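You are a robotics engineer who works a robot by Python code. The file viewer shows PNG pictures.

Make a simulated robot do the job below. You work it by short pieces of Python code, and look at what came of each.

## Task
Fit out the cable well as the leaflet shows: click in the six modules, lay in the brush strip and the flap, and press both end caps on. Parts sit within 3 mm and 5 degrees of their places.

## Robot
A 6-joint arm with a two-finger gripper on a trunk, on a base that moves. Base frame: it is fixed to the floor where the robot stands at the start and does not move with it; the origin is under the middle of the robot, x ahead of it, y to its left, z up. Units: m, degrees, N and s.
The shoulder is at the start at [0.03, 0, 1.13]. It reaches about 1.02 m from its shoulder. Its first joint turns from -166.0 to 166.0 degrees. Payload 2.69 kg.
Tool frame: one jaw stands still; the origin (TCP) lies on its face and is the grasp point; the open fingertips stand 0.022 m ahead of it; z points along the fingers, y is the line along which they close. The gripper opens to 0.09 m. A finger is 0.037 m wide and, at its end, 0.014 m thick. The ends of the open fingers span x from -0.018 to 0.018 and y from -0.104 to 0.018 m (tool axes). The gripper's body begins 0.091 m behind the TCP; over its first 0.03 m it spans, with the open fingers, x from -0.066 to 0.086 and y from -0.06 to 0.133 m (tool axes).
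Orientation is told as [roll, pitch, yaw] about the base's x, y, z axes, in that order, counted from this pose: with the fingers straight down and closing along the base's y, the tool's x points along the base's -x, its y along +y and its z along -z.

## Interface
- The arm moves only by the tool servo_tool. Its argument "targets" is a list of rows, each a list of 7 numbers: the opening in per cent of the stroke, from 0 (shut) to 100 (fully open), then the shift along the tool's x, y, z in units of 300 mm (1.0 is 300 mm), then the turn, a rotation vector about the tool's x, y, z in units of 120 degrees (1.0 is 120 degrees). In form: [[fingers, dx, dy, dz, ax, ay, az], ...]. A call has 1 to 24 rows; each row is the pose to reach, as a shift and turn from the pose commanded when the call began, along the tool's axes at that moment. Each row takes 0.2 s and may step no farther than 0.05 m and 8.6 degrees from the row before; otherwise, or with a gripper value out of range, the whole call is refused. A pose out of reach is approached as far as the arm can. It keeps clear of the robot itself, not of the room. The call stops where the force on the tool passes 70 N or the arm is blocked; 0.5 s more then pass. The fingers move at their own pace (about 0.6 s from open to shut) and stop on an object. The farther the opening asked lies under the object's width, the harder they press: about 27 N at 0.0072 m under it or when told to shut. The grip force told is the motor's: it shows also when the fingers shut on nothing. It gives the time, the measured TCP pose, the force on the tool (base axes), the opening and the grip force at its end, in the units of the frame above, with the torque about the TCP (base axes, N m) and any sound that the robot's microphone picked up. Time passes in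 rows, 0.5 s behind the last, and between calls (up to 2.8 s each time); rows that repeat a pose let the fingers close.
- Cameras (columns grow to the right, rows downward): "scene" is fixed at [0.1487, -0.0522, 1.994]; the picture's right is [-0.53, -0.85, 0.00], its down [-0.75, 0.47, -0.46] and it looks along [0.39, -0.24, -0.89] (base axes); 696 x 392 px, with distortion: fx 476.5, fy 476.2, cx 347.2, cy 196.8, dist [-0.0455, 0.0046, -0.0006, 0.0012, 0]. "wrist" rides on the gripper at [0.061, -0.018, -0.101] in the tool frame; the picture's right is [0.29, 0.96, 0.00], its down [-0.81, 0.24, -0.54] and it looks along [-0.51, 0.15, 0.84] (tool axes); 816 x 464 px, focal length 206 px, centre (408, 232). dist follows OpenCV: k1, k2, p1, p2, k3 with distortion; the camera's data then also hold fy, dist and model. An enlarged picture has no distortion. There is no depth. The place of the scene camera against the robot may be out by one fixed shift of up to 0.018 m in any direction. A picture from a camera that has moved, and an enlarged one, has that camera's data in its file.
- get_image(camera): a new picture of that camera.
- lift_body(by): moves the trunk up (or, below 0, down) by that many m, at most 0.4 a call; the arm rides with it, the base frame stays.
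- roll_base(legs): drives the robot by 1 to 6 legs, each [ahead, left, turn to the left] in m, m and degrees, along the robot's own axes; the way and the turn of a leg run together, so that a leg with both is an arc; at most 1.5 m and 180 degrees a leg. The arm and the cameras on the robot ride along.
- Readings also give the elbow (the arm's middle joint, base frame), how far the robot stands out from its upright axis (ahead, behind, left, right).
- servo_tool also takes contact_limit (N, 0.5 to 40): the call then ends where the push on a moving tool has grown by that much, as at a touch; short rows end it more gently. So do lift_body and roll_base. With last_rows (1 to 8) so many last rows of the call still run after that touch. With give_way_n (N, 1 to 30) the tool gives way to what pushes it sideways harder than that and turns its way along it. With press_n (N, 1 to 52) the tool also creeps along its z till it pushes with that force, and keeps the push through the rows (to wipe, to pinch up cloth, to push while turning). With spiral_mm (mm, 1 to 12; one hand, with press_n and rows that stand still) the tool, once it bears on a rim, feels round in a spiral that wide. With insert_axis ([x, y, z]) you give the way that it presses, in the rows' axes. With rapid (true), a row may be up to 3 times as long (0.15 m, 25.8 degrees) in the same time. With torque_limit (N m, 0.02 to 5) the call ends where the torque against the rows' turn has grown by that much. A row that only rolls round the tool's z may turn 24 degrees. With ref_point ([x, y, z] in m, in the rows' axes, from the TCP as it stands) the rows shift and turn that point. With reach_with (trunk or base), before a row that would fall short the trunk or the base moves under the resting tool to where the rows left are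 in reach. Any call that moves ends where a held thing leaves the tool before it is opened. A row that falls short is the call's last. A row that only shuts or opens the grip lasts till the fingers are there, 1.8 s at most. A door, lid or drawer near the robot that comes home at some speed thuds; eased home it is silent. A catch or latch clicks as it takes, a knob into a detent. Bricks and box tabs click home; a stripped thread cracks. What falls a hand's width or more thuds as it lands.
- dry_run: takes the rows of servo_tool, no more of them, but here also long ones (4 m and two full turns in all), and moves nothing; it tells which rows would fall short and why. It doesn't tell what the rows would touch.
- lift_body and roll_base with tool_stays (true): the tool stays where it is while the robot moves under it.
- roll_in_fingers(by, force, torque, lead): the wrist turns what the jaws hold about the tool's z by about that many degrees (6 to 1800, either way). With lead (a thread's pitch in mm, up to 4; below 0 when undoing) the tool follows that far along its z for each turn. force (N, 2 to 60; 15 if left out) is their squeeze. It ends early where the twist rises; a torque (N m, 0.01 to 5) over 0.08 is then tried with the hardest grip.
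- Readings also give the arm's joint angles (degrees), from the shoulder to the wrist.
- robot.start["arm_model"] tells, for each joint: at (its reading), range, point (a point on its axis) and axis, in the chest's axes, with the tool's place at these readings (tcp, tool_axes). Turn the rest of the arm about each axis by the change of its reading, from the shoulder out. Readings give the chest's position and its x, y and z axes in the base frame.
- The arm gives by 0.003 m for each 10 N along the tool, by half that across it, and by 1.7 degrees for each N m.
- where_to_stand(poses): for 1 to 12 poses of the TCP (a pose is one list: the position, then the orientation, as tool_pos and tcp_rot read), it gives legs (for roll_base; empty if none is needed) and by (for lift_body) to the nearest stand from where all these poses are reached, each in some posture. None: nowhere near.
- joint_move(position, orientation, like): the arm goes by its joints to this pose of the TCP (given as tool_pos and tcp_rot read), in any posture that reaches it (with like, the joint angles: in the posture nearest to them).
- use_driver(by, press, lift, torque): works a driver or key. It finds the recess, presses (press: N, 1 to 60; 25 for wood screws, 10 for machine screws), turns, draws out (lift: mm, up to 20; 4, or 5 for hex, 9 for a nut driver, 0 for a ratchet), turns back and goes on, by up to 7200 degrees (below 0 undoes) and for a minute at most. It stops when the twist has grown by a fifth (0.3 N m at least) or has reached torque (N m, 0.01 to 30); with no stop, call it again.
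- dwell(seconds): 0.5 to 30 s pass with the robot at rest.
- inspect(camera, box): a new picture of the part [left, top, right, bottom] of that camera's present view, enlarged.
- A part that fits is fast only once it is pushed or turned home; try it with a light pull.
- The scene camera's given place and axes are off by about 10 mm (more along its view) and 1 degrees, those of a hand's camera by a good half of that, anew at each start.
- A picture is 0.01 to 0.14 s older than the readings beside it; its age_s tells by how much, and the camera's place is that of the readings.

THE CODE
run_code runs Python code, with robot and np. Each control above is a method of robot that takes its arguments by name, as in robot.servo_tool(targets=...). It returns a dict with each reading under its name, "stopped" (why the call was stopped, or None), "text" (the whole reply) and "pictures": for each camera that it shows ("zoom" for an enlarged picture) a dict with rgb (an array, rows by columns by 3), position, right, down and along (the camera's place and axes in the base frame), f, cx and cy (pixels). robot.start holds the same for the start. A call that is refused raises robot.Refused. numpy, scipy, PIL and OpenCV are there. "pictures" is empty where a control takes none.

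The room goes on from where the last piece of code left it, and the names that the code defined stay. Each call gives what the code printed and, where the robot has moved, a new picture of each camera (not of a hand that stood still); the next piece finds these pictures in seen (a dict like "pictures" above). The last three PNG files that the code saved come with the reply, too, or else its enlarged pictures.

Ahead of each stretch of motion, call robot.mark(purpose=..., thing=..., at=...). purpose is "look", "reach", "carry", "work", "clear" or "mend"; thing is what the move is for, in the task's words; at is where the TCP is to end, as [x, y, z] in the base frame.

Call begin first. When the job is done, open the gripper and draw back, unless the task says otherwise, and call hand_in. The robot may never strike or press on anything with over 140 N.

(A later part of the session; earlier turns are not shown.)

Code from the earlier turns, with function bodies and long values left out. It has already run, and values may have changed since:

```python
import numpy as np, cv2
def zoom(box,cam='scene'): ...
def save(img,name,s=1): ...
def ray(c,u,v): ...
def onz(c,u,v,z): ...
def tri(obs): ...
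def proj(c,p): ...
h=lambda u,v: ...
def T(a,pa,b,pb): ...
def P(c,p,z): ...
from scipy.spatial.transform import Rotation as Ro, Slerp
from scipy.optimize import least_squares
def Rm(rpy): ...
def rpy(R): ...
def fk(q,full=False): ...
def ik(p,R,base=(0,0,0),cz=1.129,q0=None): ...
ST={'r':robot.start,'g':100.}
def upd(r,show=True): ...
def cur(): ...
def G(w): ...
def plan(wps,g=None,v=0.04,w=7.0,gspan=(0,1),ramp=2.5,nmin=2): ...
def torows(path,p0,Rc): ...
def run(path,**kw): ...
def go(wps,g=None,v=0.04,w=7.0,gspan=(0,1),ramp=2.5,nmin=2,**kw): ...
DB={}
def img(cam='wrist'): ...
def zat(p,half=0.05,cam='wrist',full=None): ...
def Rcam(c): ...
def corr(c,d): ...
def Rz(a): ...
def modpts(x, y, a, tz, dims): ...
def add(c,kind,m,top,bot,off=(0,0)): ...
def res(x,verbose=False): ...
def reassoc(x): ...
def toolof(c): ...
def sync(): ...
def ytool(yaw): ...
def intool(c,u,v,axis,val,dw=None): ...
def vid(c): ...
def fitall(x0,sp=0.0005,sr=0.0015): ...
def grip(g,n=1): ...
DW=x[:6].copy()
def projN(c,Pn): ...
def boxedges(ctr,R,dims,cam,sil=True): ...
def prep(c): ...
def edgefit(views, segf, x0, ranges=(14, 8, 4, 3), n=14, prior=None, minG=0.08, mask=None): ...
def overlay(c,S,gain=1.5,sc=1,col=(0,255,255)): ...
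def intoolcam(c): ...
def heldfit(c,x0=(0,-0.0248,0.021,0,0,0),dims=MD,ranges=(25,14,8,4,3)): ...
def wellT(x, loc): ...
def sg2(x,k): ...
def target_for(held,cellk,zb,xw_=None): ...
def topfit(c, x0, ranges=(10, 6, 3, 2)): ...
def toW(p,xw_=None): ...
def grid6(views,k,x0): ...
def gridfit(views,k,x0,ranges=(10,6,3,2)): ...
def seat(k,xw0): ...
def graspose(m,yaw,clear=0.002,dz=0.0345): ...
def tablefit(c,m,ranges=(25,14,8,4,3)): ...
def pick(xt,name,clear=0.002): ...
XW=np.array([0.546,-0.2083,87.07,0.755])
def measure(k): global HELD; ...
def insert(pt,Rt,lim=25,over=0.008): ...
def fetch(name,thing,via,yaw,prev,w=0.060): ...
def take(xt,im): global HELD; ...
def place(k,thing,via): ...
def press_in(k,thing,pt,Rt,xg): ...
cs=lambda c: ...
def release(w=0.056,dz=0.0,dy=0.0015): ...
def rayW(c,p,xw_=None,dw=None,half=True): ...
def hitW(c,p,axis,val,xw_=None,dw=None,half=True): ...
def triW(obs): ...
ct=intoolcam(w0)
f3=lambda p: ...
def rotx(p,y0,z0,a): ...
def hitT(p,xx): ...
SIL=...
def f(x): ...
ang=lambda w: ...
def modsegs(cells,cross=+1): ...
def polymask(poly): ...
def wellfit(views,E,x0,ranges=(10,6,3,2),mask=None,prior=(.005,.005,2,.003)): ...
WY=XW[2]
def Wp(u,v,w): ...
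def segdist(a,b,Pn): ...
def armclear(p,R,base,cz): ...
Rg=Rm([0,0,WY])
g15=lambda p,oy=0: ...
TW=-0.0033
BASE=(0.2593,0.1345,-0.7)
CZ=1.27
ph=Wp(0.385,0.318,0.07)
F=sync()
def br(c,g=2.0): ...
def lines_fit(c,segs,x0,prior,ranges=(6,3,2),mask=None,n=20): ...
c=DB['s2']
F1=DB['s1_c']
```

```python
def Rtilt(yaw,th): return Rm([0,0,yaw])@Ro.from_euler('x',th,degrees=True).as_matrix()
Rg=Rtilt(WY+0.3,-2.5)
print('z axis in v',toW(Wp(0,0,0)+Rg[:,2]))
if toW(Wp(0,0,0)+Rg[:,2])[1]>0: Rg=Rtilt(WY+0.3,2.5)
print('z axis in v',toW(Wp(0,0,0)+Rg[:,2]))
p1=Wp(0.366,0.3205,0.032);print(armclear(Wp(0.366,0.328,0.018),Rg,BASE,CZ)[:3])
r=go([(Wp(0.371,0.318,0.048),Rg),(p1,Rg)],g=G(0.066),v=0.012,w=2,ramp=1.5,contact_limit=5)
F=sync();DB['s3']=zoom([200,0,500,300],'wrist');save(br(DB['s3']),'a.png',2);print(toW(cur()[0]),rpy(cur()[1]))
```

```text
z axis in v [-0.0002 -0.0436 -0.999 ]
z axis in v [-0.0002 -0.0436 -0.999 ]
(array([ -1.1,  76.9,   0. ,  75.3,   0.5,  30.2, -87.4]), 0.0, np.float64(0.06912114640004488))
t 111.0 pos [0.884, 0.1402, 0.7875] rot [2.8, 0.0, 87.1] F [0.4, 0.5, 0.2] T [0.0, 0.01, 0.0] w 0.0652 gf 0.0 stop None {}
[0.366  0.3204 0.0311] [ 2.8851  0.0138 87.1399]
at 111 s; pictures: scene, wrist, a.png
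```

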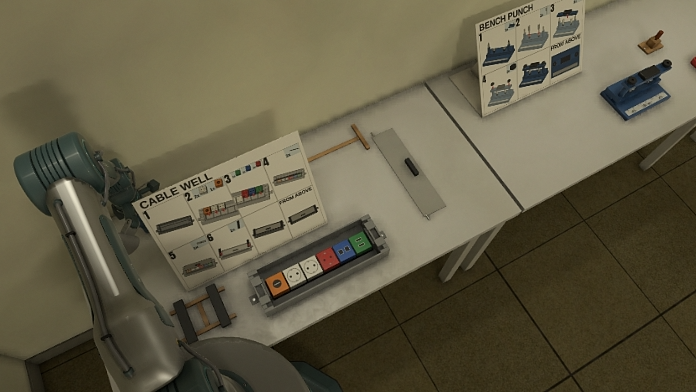

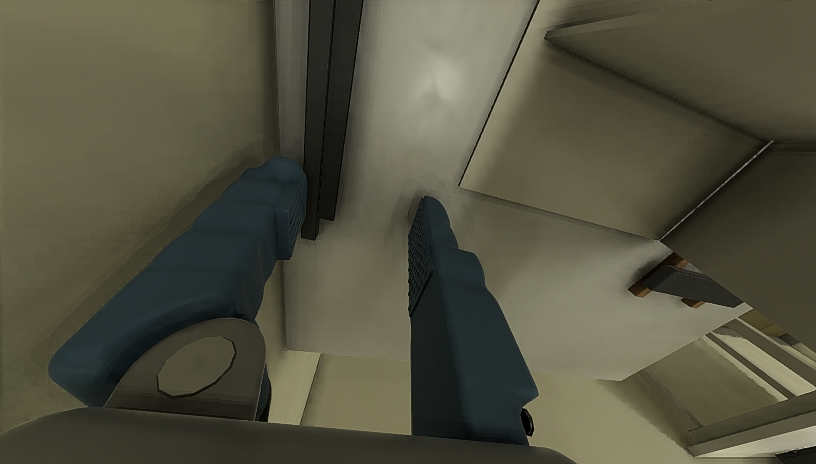

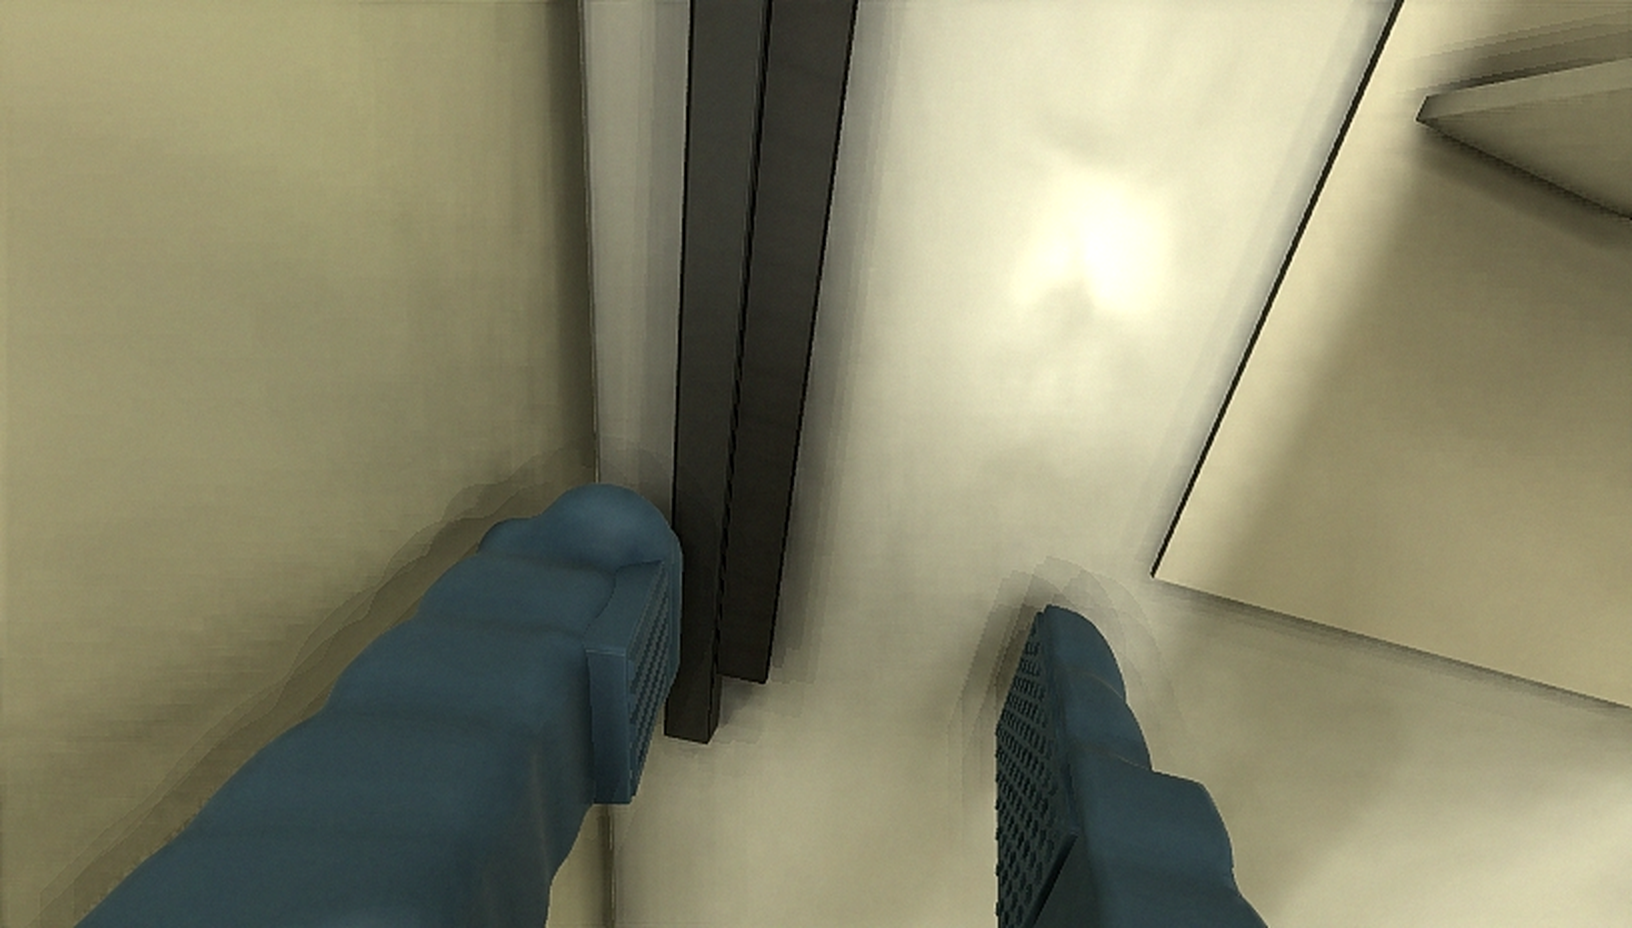

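```python
c=DB['s3']
for dz in (0,-0.002,-0.004):
    e=hitW(c,(598,470),2,TW+dz);f_=hitW(c,(1154,576),2,TW+.003+dz)
    print(dz,'back',hitW(c,(672,520),2,TW+.01+dz),hitW(c,(665,735),2,TW+.01+dz),'front',hitW(c,(708,743),2,TW+.01+dz),'brush',hitW(c,(766,683),2,TW+.008+dz),'edge',e,'foot',f_,round(e[1]-f_[1],4))
for n,pa,pb,pc in [('foot',(917,175),(1155,462),(1154,576)),('brush',(433,333),(823,552),(766,683))]:
    p3,e=tri([(corr(DB['s2'],DW),*h(*pb)),(corr(c,DW),*h(*pc))]);print(n,toW(p3),e)
    p3,e=tri([(corr(DB['s1_a'],DW),*g15(pa)),(corr(c,DW),*h(*pc))]);print(n,toW(p3),e)
p,R=cur();print('fixed tip',toW(p+R@[-.004,.002,.0235]),'ball centre',toW(p+R@[-.004,.002-.066-.009,.0235-.0038-.009]))
```

```text
0 back [0.3534 0.39   0.0067] [0.4047 0.3905 0.0067] front [0.4046 0.381  0.0067] brush [0.3862 0.37   0.0047] edge [ 0.351   0.4074 -0.0033] foot [ 0.341   0.2927 -0.0003] 0.1146
-0.002 back [0.3542 0.3907 0.0047] [0.4063 0.3912 0.0047] front [0.4062 0.3815 0.0047] brush [0.3875 0.3704 0.0027] edge [ 0.3517  0.4083 -0.0053] foot [ 0.3415  0.2919 -0.0023] 0.1163
-0.004 back [0.3549 0.3914 0.0027] [0.4079 0.3919 0.0027] front [0.4078 0.3821 0.0027] brush [0.3888 0.3707 0.0007] edge [ 0.3524  0.4092 -0.0073] foot [ 0.3421  0.2911 -0.0043] 0.1181
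foot [ 0.3432  0.2899 -0.0078] [0.0003, 0.0003]
foot [ 0.3426  0.2904 -0.0061] [0.0, 0.0]
brush [ 0.3906  0.3711 -0.0021] [0.0001, 0.0001]
brush [ 0.3892  0.3706 -0.0006] [0.0005, 0.0005]
fixed tip [0.37   0.3173 0.0078] ball centre [0.3701 0.3928 0.0168]
at 111 s; pictures: none, as the robot has not moved
```

```python
Uv=Wp(1,0,0)-Wp(0,0,0);Vv=Wp(0,1,0)-Wp(0,0,0);Zv=np.array([0,0,1.])
def creep(d,step=0.0015,lim=3,R=None,g=None,**kw):
    p,Rc=cur();d=np.array(d);n=max(1,int(np.ceil(np.linalg.norm(d)/step)));g=ST['g'] if g is None else g
    sl=Slerp([0,1],Ro.from_matrix([Rc,Rc if R is None else R]))
    path=[(p+d*(i+1)/n,sl((i+1)/n).as_matrix(),g) for i in range(n)]
    if lim: kw['contact_limit']=lim
    r=robot.servo_tool(targets=torows(path,p,Rc),**kw);ST['g']=g;upd(r);print('   well frame',toW(r['tool_pos']));return r
r=creep(Vv*0.009,0.0015,2.5)
sync();DB['s4']=zoom([220,100,420,260],'wrist');save(br(DB['s4'],2.3),'a.png',1.5)
```

```text
t 112.7 pos [0.8925, 0.1401, 0.7869] rot [2.7, 0.0, 87.1] F [-1.1, -0.4, -0.3] T [-0.02, -0.01, -0.05] w 0.0652 gf 0.0 stop None {}
   well frame [0.3657 0.3282 0.0319]
at 113 s; pictures: scene, wrist, a.png
```

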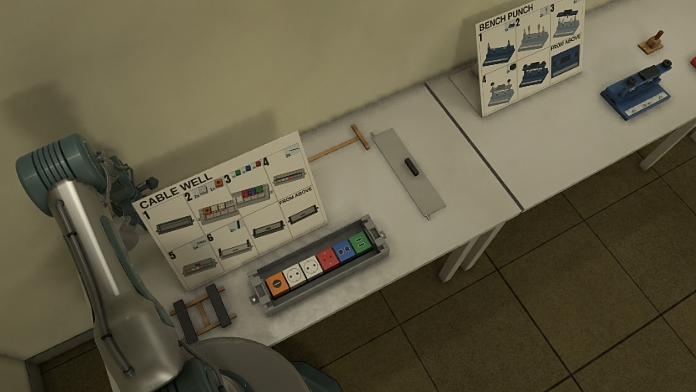

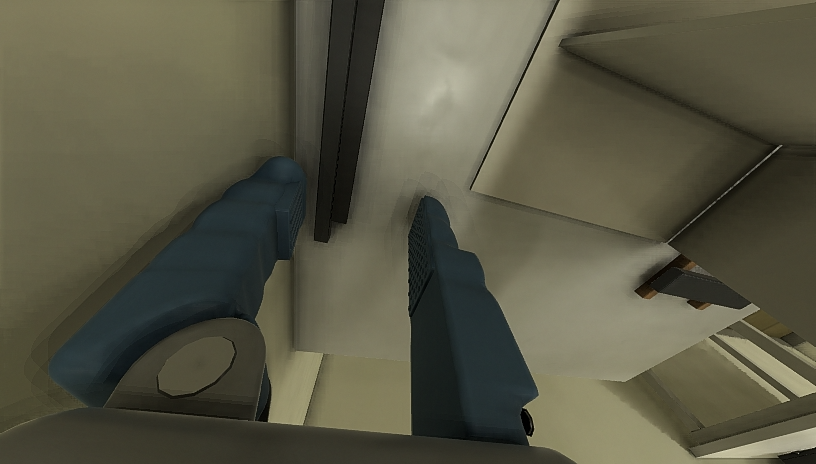

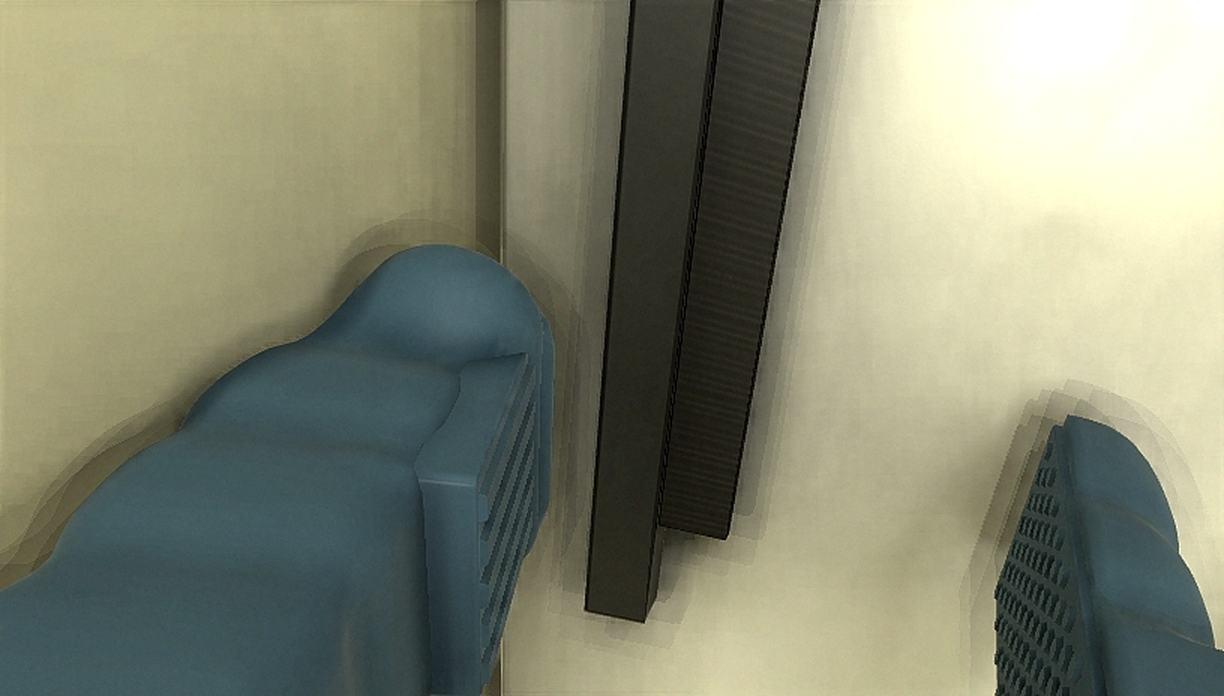

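```python
r=creep(-Zv*0.019-Vv*0.0005,0.0016,3.5)
sync();DB['s5']=zoom([220,100,480,280],'wrist');save(br(DB['s5'],2.3),'a.png',1.5)
```

```text
t 115.6 pos [0.8938, 0.1404, 0.7725] rot [2.8, 0.0, 87.1] F [-0.7, -0.8, 0.3] T [-0.01, 0.04, 0.01] w 0.0646 gf 0.0 stop stopped in row 12: the force on the tool changed by as much as was asked; the commanded pose now lies on the row's line, as far along as the tool got {}
   well frame [0.366  0.3295 0.0175]
at 116 s; pictures: scene, wrist, a.png
```

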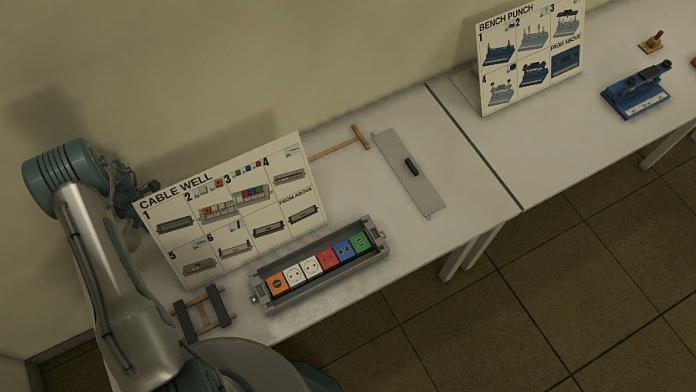

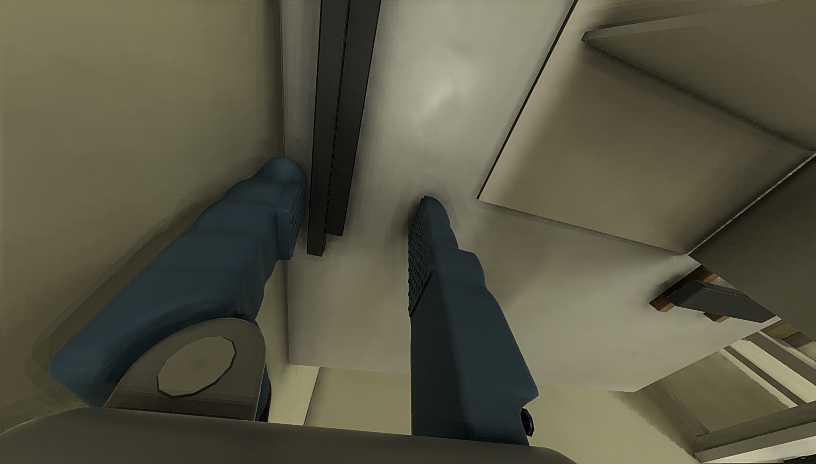

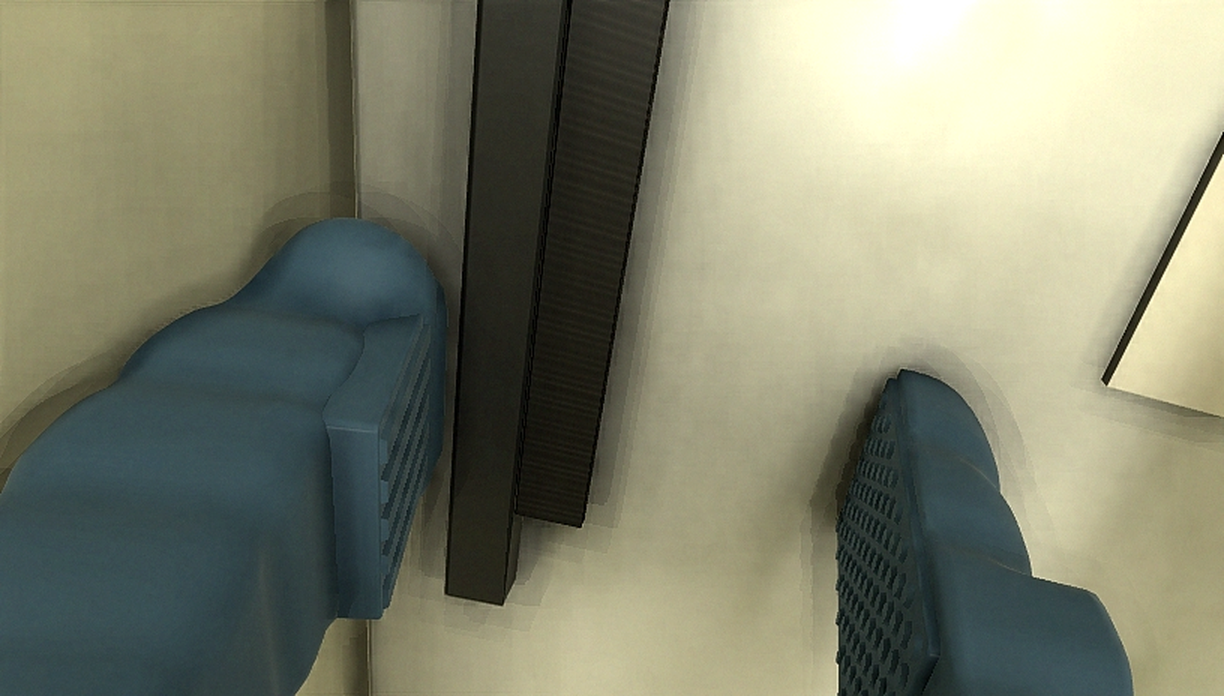

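```python
p,R=cur()
ws=[0.059,0.052,0.045,0.038,0.032,0.027,0.023,0.019,0.012,0.012]
dz=[0.0008,0.0013,0.0015,0.0015,0.0012,0.0009,0.0006,0.0005,0.0005,0.0005]
dv=[0,0,0.001,0.002,0.003,0.004,0.004,0.004,0.004,0.004]
path=[(p+Zv*a+Vv*b,R,G(w)) for w,a,b in zip(ws,dz,dv)]
r=run(path)
sync();DB['s6']=zoom([250,0,550,290],'wrist');save(br(DB['s6'],2.2),'a.png',2)
```

```text
t 118.4 pos [0.8968, 0.1387, 0.7726] rot [2.4, 0.1, 87.4] F [-0.3, -1.2, 3.1] T [-0.03, -0.04, -0.01] w 0.0108 gf 0.1 stop None {}
at 118 s; pictures: scene, wrist, a.png
```

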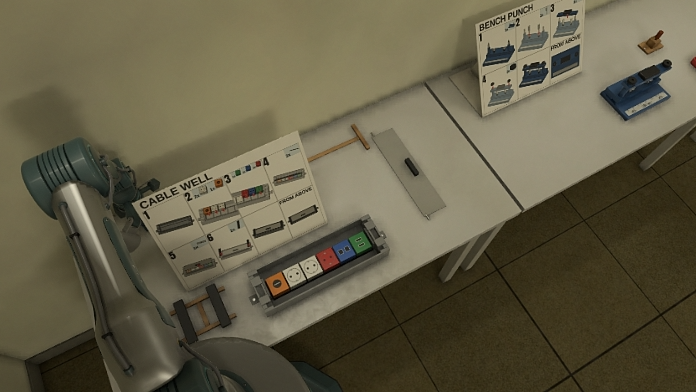

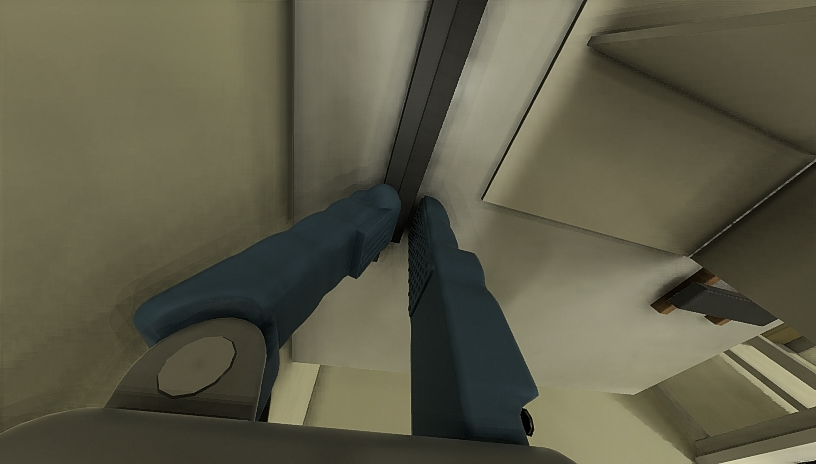

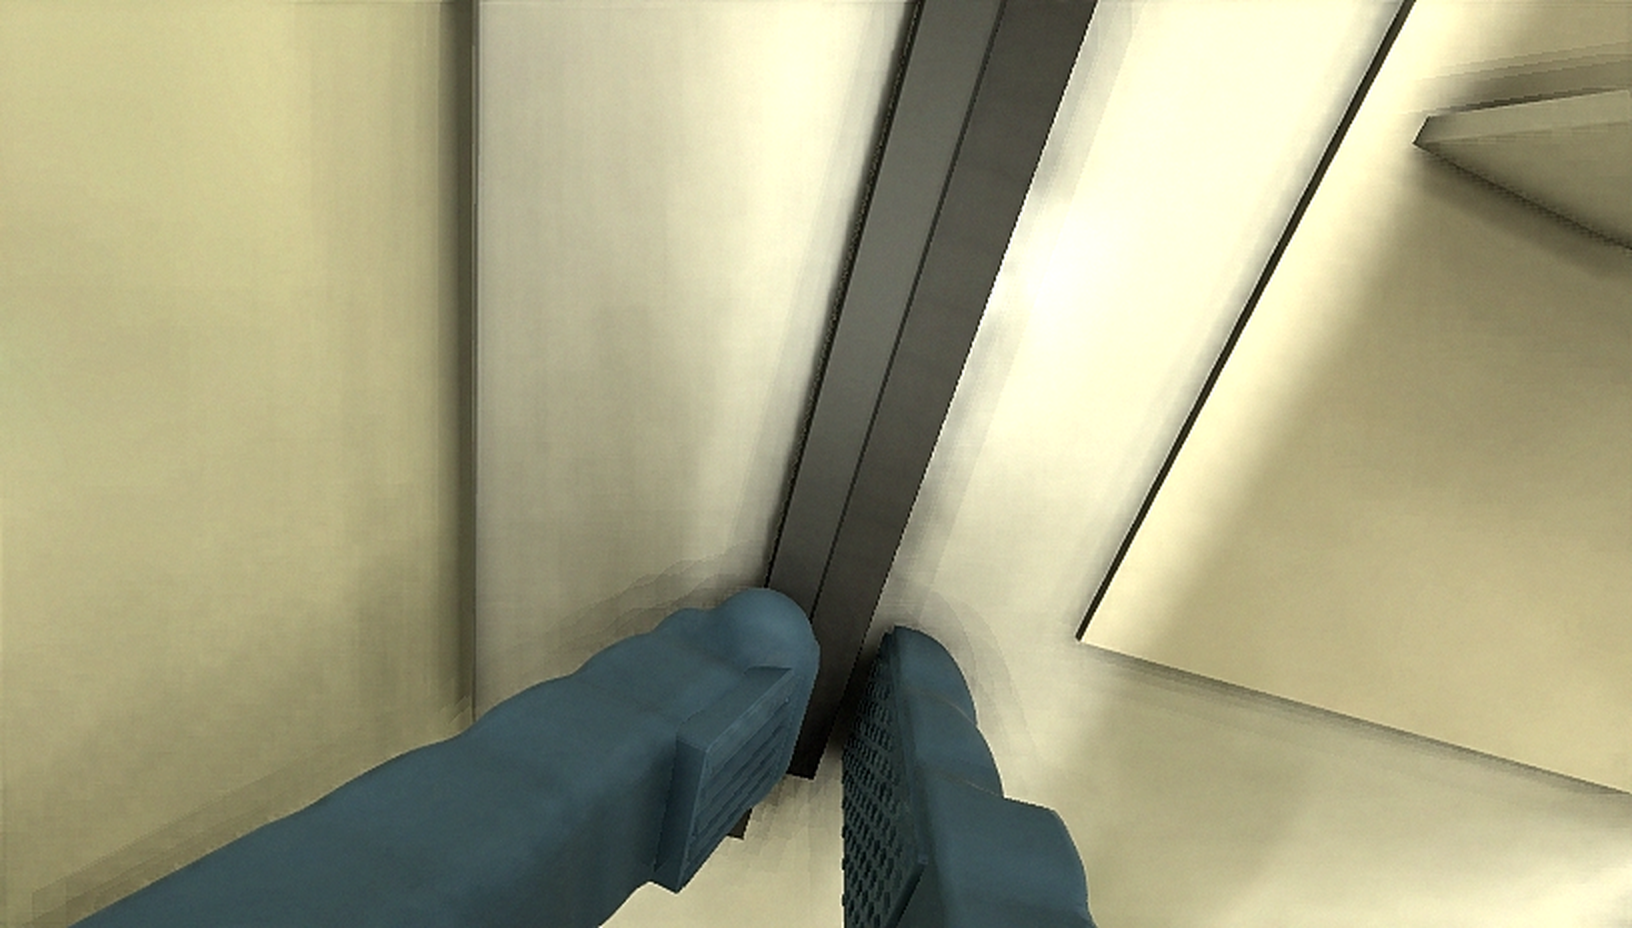

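```python
c=DB['s6'];TW2=-0.006
for n,p,w in [('back',(915,0),.01),('back',(768,580),.01),('front',(1005,0),.01),('front',(812,615),.01),('brush',(1095,0),.008),('brush',(815,778),.008),('end',(742,838),.01),('edge',(478,300),0),('foot',(1078,638),.003)]:
    print(n,hitW(c,p,2,TW2+w))
print(toW(cur()[0]),rayW(c,(0,0))[0])
a=zoom([345,160,445,275],'wrist');b=zoom([400,0,510,70],'wrist');DB['s6a']=a
save(np.vstack([br(a,3),br(b,2.5)]),'a.png',1.5)
sz=zoom([105,180,175,235]);save(br(sz,2.5),'b.png',2)
```

```text
back [0.2715 0.3551 0.004 ]
back [0.3459 0.3555 0.004 ]
front [0.2682 0.3447 0.004 ]
front [0.3501 0.3462 0.004 ]
brush [0.2642 0.3338 0.002 ]
brush [0.387  0.3354 0.002 ]
end [0.4061 0.3473 0.004 ]
edge [ 0.3186  0.4081 -0.006 ]
foot [ 0.3429  0.2924 -0.003 ]
[0.367  0.3331 0.0175] [0.3058 0.3587 0.1183]
at 118 s; pictures: a.png, b.png
```

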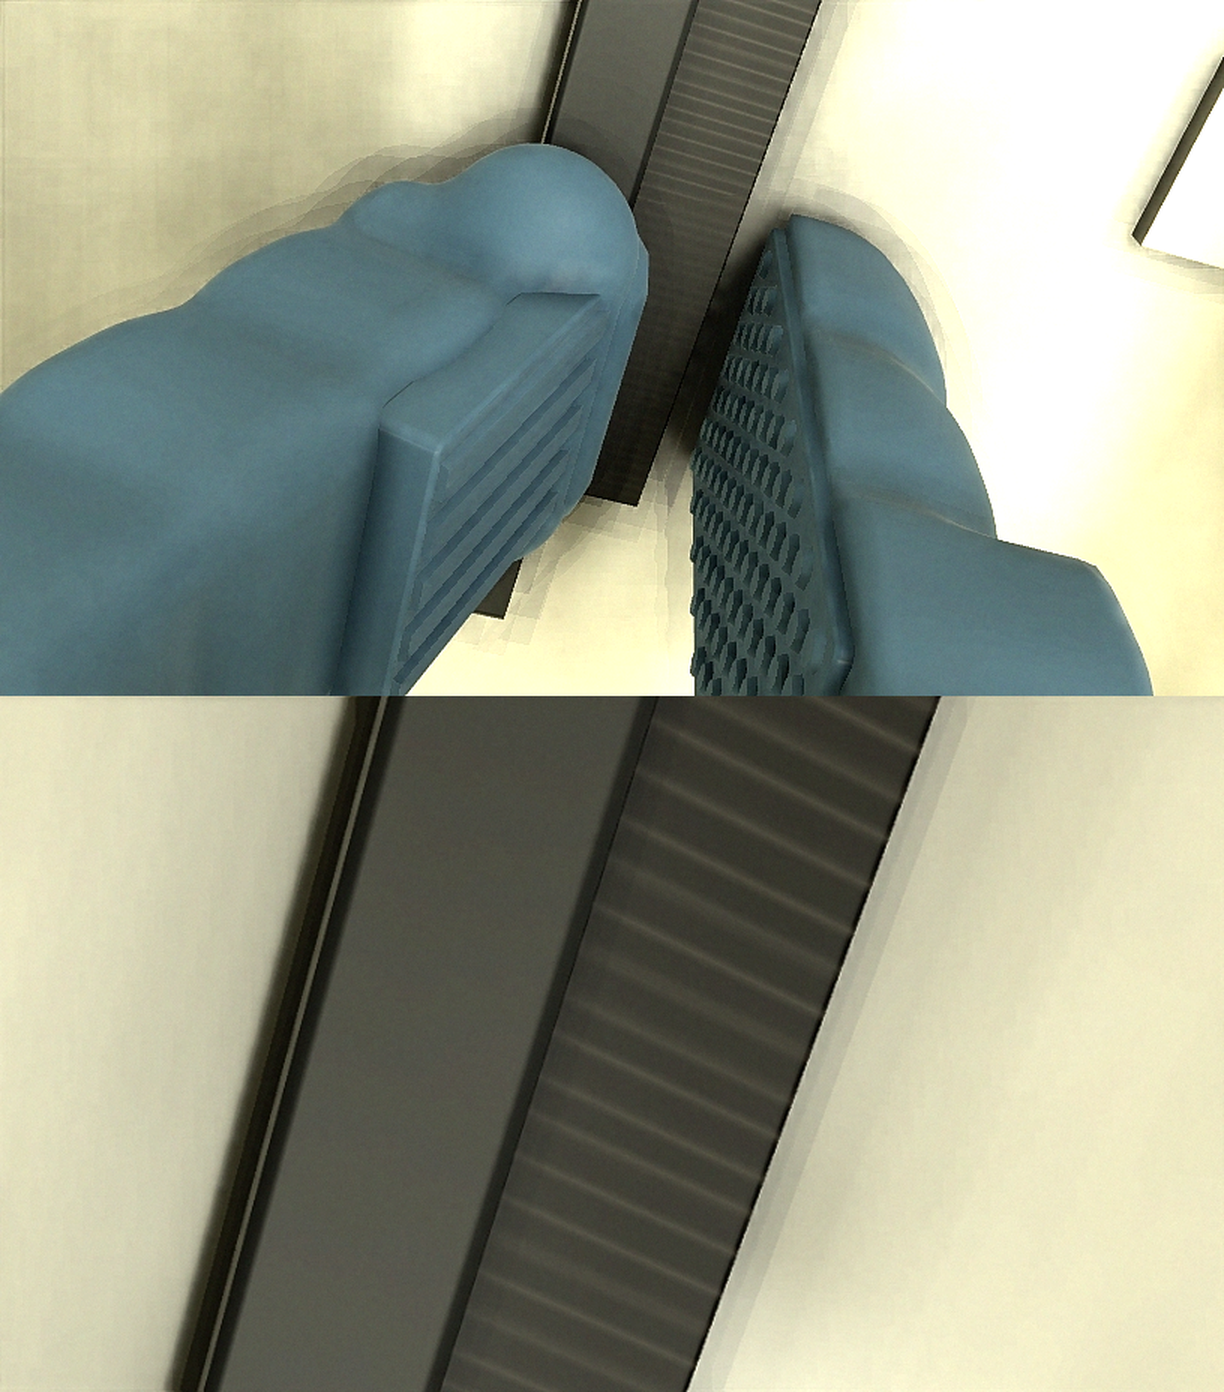

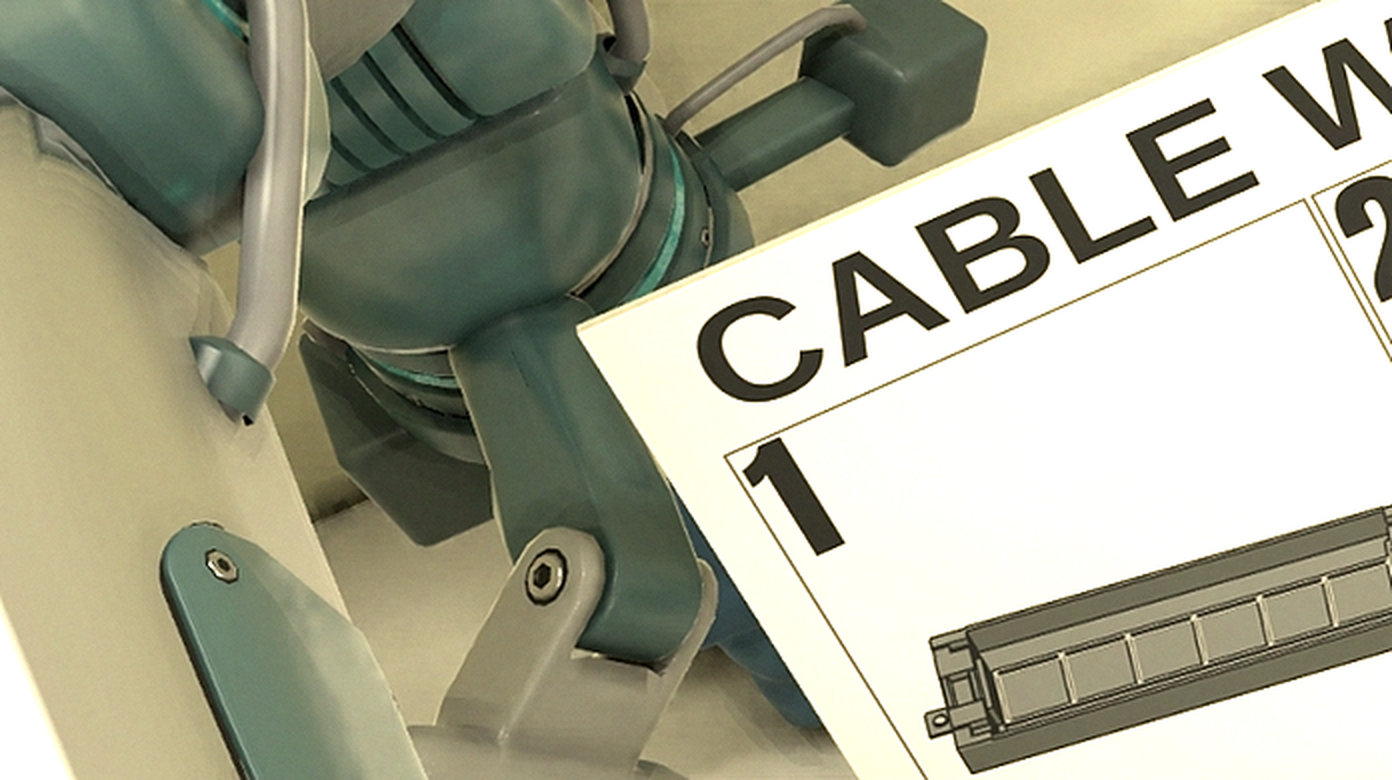

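```python
def fullpx(c,p,s): 
    u,v=(p[0]+.5)/s-.5,(p[1]+.5)/s-.5;return (408+205.7*(u-c['cx'])/c['f'],232+205.7*(v-c['cy'])/c['f'])
A6=DB['s6a'];A5=DB['s5'];AE=DB['e_orange']
VW={0.0901:dict(P1=f3((718,131)),P2=f3((713,231)),P3=f3((741,388)),S=[f3(p) for p in SIL[0][1]]),
    0.0646:dict(P1=fullpx(A5,(421,315),1.5),P2=fullpx(A5,(377,431),1.5),P3=fullpx(A5,(379,618),1.5),S=[fullpx(A5,p,1.5) for p in [(438,283),(400,232),(345,217),(300,231),(262,268)]]),
    0.0493:dict(P1=fullpx(AE,(376,256),1.5),P2=fullpx(AE,(287,408),1.5),P3=fullpx(AE,(274,658),1.5),S=[fullpx(AE,p,1.5) for p in [(397,205),(360,148),(288,125),(240,137),(205,163)]]),
    0.0108:dict(P1=fullpx(A6,(600,296),1.5),P2=fullpx(A6,(437,447),1.5),P3=fullpx(DB['s6'],(678,891),2),S=[fullpx(A6,p,1.5) for p in [(635,215),(600,163),(540,143),(490,153),(455,176)]])}
ws_=list(VW)
def f(x):
    y0,z0=x[:2];an=np.r_[0,x[2:5]];P1,P2,P3,C=x[5:8],x[8:11],x[11:14],x[14:17];rr,off,xc=x[17:20];out=[]
    for w,a in zip(ws_,an):
        for k,p in (('P1',P1),('P2',P2),('P3',P3)): out+=list((proj(ct,rotx(p,y0,z0,a))-VW[w][k])/0.6)
        c_=rotx(C,y0,z0,a)
        for p in VW[w]['S']:
            o,d=ray(ct,*p);out.append((np.linalg.norm(np.cross(c_-o,d))-rr)/0.0004)
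        out.append((-c_[1]-off-w)/0.0006)
    out+=list((proj(ct,[xc,y0,z0])-f3((598,703)))/1.5)
    out+=[(P1[0]-P2[0])/0.0005,(P2[1]-P3[1])/0.0003,(P2[2]-P3[2])/0.0003]
    return out
s=least_squares(f,[-.049,-.08,-.28,-.46,-.9,.008,-.094,0,.008,-.076,-.026,-.02,-.076,-.026,.01,-.1,0,.01,.007,.008]);xf2=s.x
print(s.cost,xf2[:2],np.degrees(xf2[2:5]));print(xf2[5:17].reshape(-1,3),xf2[17:])
ang2=lambda w:np.interp(w,ws_[::-1],np.r_[0,xf2[2:5]][::-1])
ball=lambda w:rotx(xf2[14:17],xf2[0],xf2[1],ang2(w))
for w in (0.09,0.065,0.049,0.04,0.03,0.021,0.0108): print(w,ball(w),'P1',rotx(xf2[5:8],xf2[0],xf2[1],ang2(w)),'P2',rotx(xf2[8:11],xf2[0],xf2[1],ang2(w)))
```

```text
6.28557937333436 [-0.0475 -0.0819] [-16.6545 -26.4504 -49.7443]
[[ 0.0099 -0.0918 -0.0012]
 [ 0.0099 -0.0746 -0.029 ]
 [-0.0175 -0.0745 -0.0289]
 [ 0.0096 -0.1005 -0.0028]] [0.0106 0.0106 0.0093]
0.09 [ 0.0096 -0.1004 -0.0028] P1 [ 0.0099 -0.0917 -0.0011] P2 [ 0.0099 -0.0745 -0.029 ]
0.065 [ 0.0096 -0.076   0.0089] P1 [ 0.0099 -0.0673  0.0081] P2 [ 0.0099 -0.0586 -0.0235]
0.049 [ 0.0096 -0.0595  0.0125] P1 [ 0.0099 -0.051   0.0101] P2 [ 0.0099 -0.048  -0.0225]
0.04 [ 0.0096 -0.0504  0.0132] P1 [ 0.0099 -0.0422  0.01  ] P2 [ 0.0099 -0.0424 -0.0227]
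0.03 [ 0.0096 -0.0404  0.013 ] P1 [ 0.0099 -0.0325  0.009 ] P2 [ 0.0099 -0.0362 -0.0236]
0.021 [ 0.0096 -0.0314  0.0119] P1 [ 0.0099 -0.024   0.0071] P2 [ 0.0099 -0.0307 -0.0249]
0.0108 [ 0.0096 -0.0214  0.0097] P1 [ 0.0099 -0.0146  0.0041] P2 [ 0.0099 -0.0247 -0.027 ]
at 118 s; pictures: none, as the robot has not moved
```

```python
Rg=Rtilt(WY+0.3,-11.5)
robot.mark(purpose='mend',thing='brush strip',at=list(Wp(0.368,0.310,0.017)))
p,R=cur()
print(armclear(Wp(0.368,0.310,0.017),Rg,BASE,CZ)[:3])
path=[(p+Zv*0.004,R,ST['g']),(p+Zv*0.011-Vv*0.002,R,ST['g'])]
sl=Slerp([0,1],Ro.from_matrix([R,Rg]));pe=Wp(0.368,0.310,0.034)
for t,zz,gw in [(0.2,0.036,0.018),(0.45,0.040,0.030),(0.7,0.040,0.043),(0.9,0.038,0.054),(1,0.034,0.054)]:
    q=p+(pe-p)*min(1,t*1.15);q[2]=XW[3]+zz;path.append((q,sl(t).as_matrix(),G(gw)))
r=run(path)
sync();DB['s7']=zoom([250,0,550,290],'wrist');c=DB['s7'];save(br(c,2.2),'a.png',1.5)
p,R=cur();print(toW(p),rpy(R),'ball',toW(p+R@[0,-0.061,0.0105]),'fixed',toW(p+R@[0,0.004,0.025]))
```

```text
(array([ -1.2,  79.4,   0. ,  69.6,   1.1,  42.4, -87.8]), 0.0, np.float64(0.07775374455014615))
t 120.2 pos [0.8738, 0.1427, 0.7896] rot [11.8, -0.2, 87.0] F [-0.2, 0.0, -0.2] T [-0.02, 0.01, -0.02] w 0.0545 gf 0.0 stop None {}
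[0.3667 0.3105 0.0339] [11.8393 -0.3553 87.1052] ball [0.3669 0.3681 0.0111] fixed [0.3669 0.3015 0.0102]
at 120 s; pictures: scene, wrist, a.png
```

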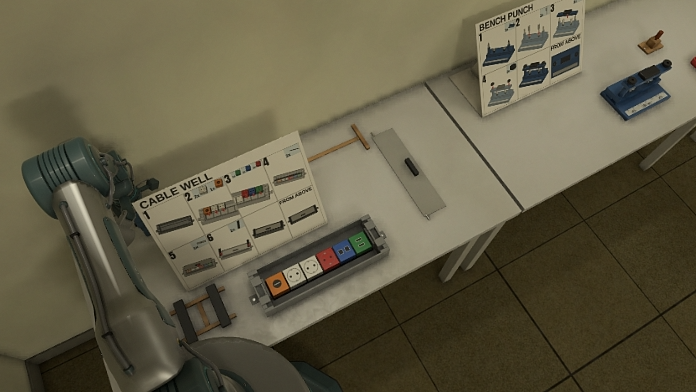

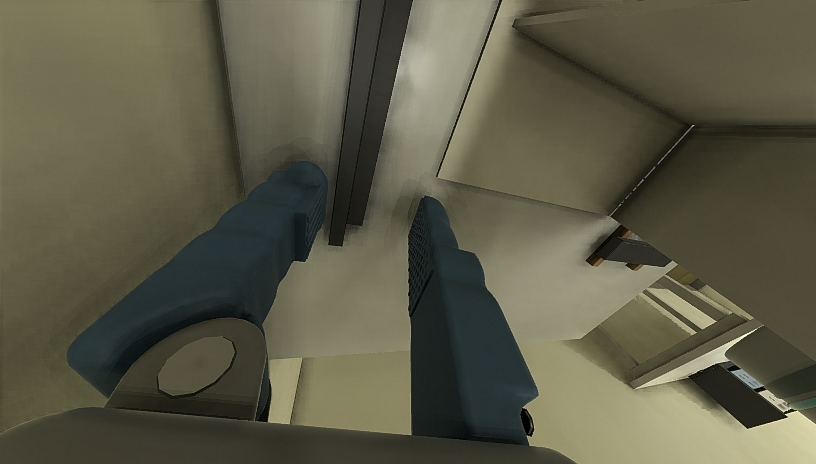

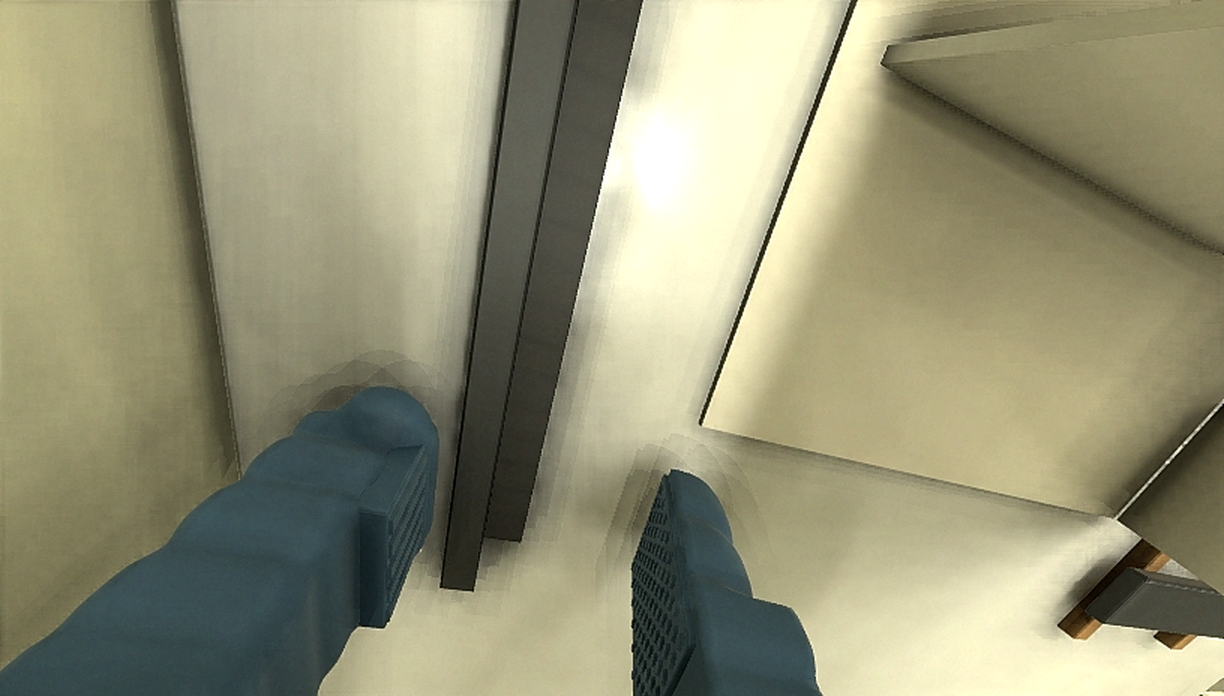

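```python
r=creep(-Zv*0.019,0.0016,3.0,R=Rg)
sync();DB['s8']=zoom([270,120,470,270],'wrist');save(br(DB['s8'],2.3),'a.png');print(toW(cur()[0]))
```

```text
t 122.4 pos [0.8743, 0.1431, 0.7796] rot [11.5, 0.4, 87.1] F [-0.6, 0.6, 1.4] T [0.04, -0.04, 0.0] w 0.0539 gf 0.0 stop stopped in row 8: the force on the tool changed by as much as was asked; the commanded pose now lies on the row's line, as far along as the tool got {}
   well frame [0.3677 0.3099 0.0246]
[0.3672 0.3111 0.0233]
at 122 s; pictures: scene, wrist, a.png
```

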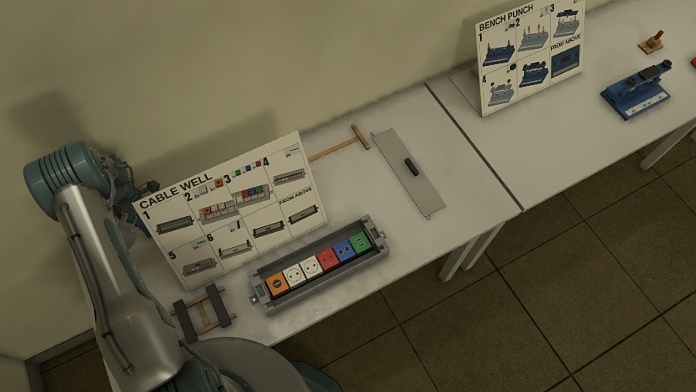

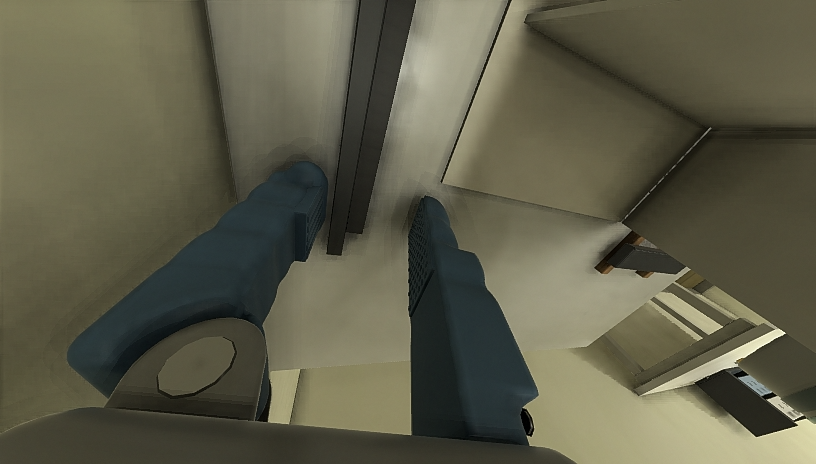

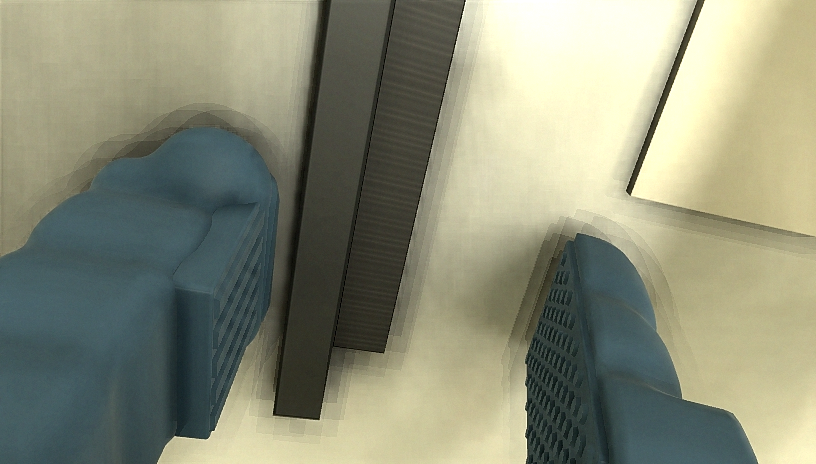

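```python
p,R=cur()
ws=[0.049,0.044,0.039,0.034,0.030,0.026,0.0225,0.0225]
dz=[0.0009,0.0009,0.0005,-0.0004,-0.0015,-0.0027,-0.0042,-0.0055]
r=run([(p+Zv*a+Vv*0.002*min(1,i/5),R,G(w)) for i,(w,a) in enumerate(zip(ws,dz))])
sync();DB['s9']=zoom([320,110,480,270],'wrist');save(br(DB['s9'],2.5),'a.png',1.5);print(toW(cur()[0]),toW(r['tool_pos']))
```

```text
t 124.4 pos [0.8771, 0.1419, 0.775] rot [11.7, 0.2, 87.1] F [1.2, 1.4, 4.7] T [-0.01, -0.07, 0.02] w 0.021 gf 0.2 stop None {}
[0.3672 0.3116 0.0207] [0.3667 0.3128 0.02  ]
at 124 s; pictures: scene, wrist, a.png
```

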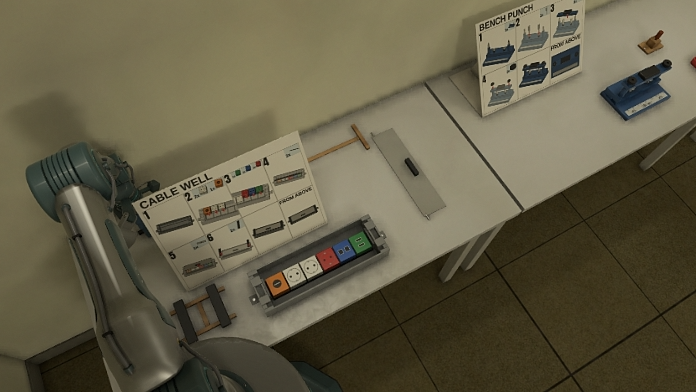

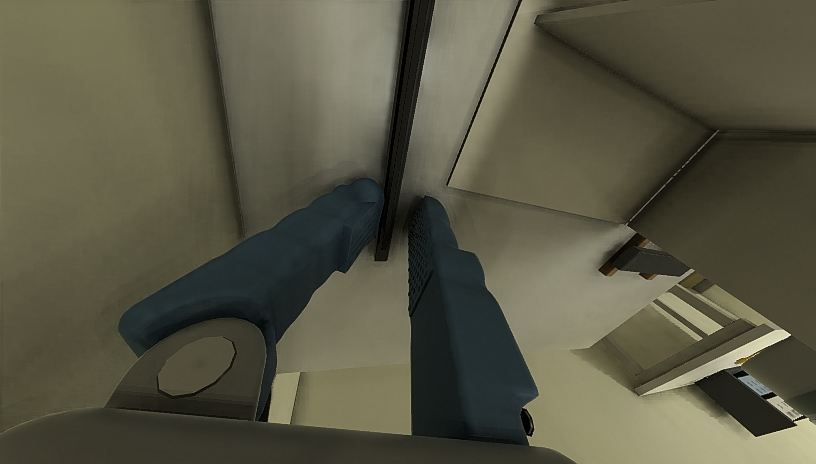

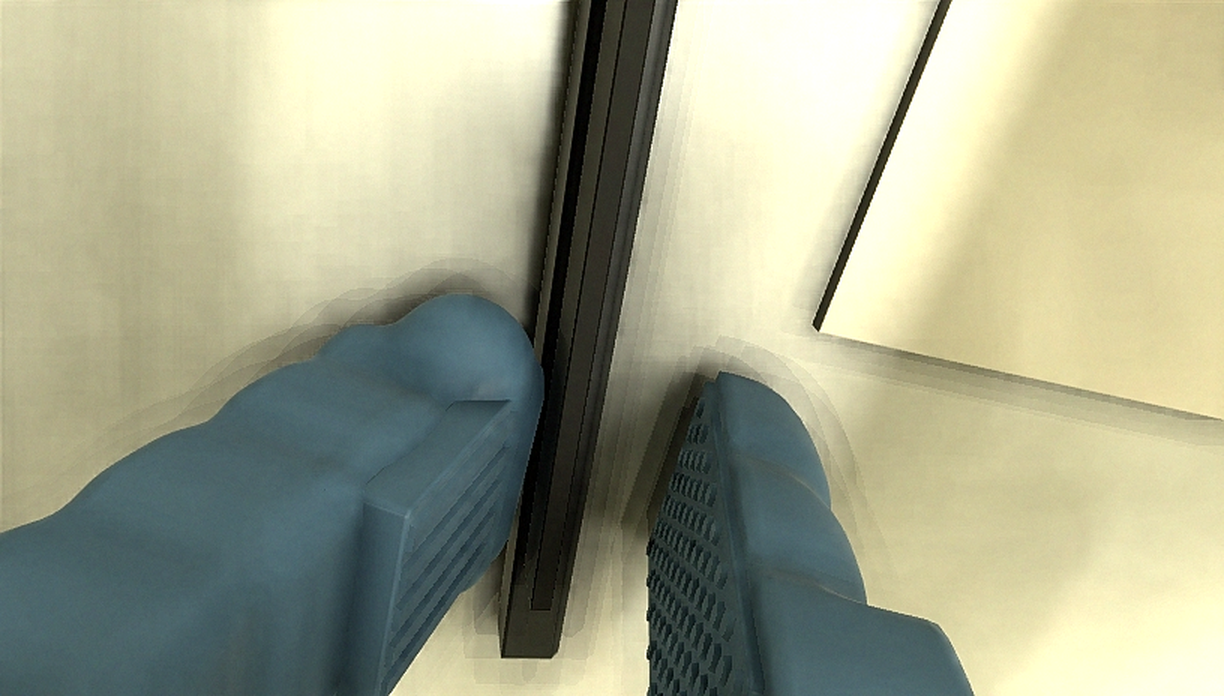

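```python
DB['s9w']=zoom([200,0,560,290],'wrist');save(br(DB['s9w'],2.0),'a.png',2)
DB['s9e']=zoom([350,205,420,275],'wrist');save(br(DB['s9e'],3.5),'b.png',1.5)
r=robot.dwell(seconds=0.5);upd(r);print(toW(r['tool_pos']))
```

```text
t 124.9 pos [0.877, 0.1418, 0.7745] rot [11.7, 0.2, 87.1] F [-0.7, -0.2, 3.0] T [-0.03, -0.05, 0.01] w 0.0216 gf 0.1 stop None {}
[0.3666 0.3127 0.0195]
at 125 s; pictures: scene, wrist, a.png, b.png
```

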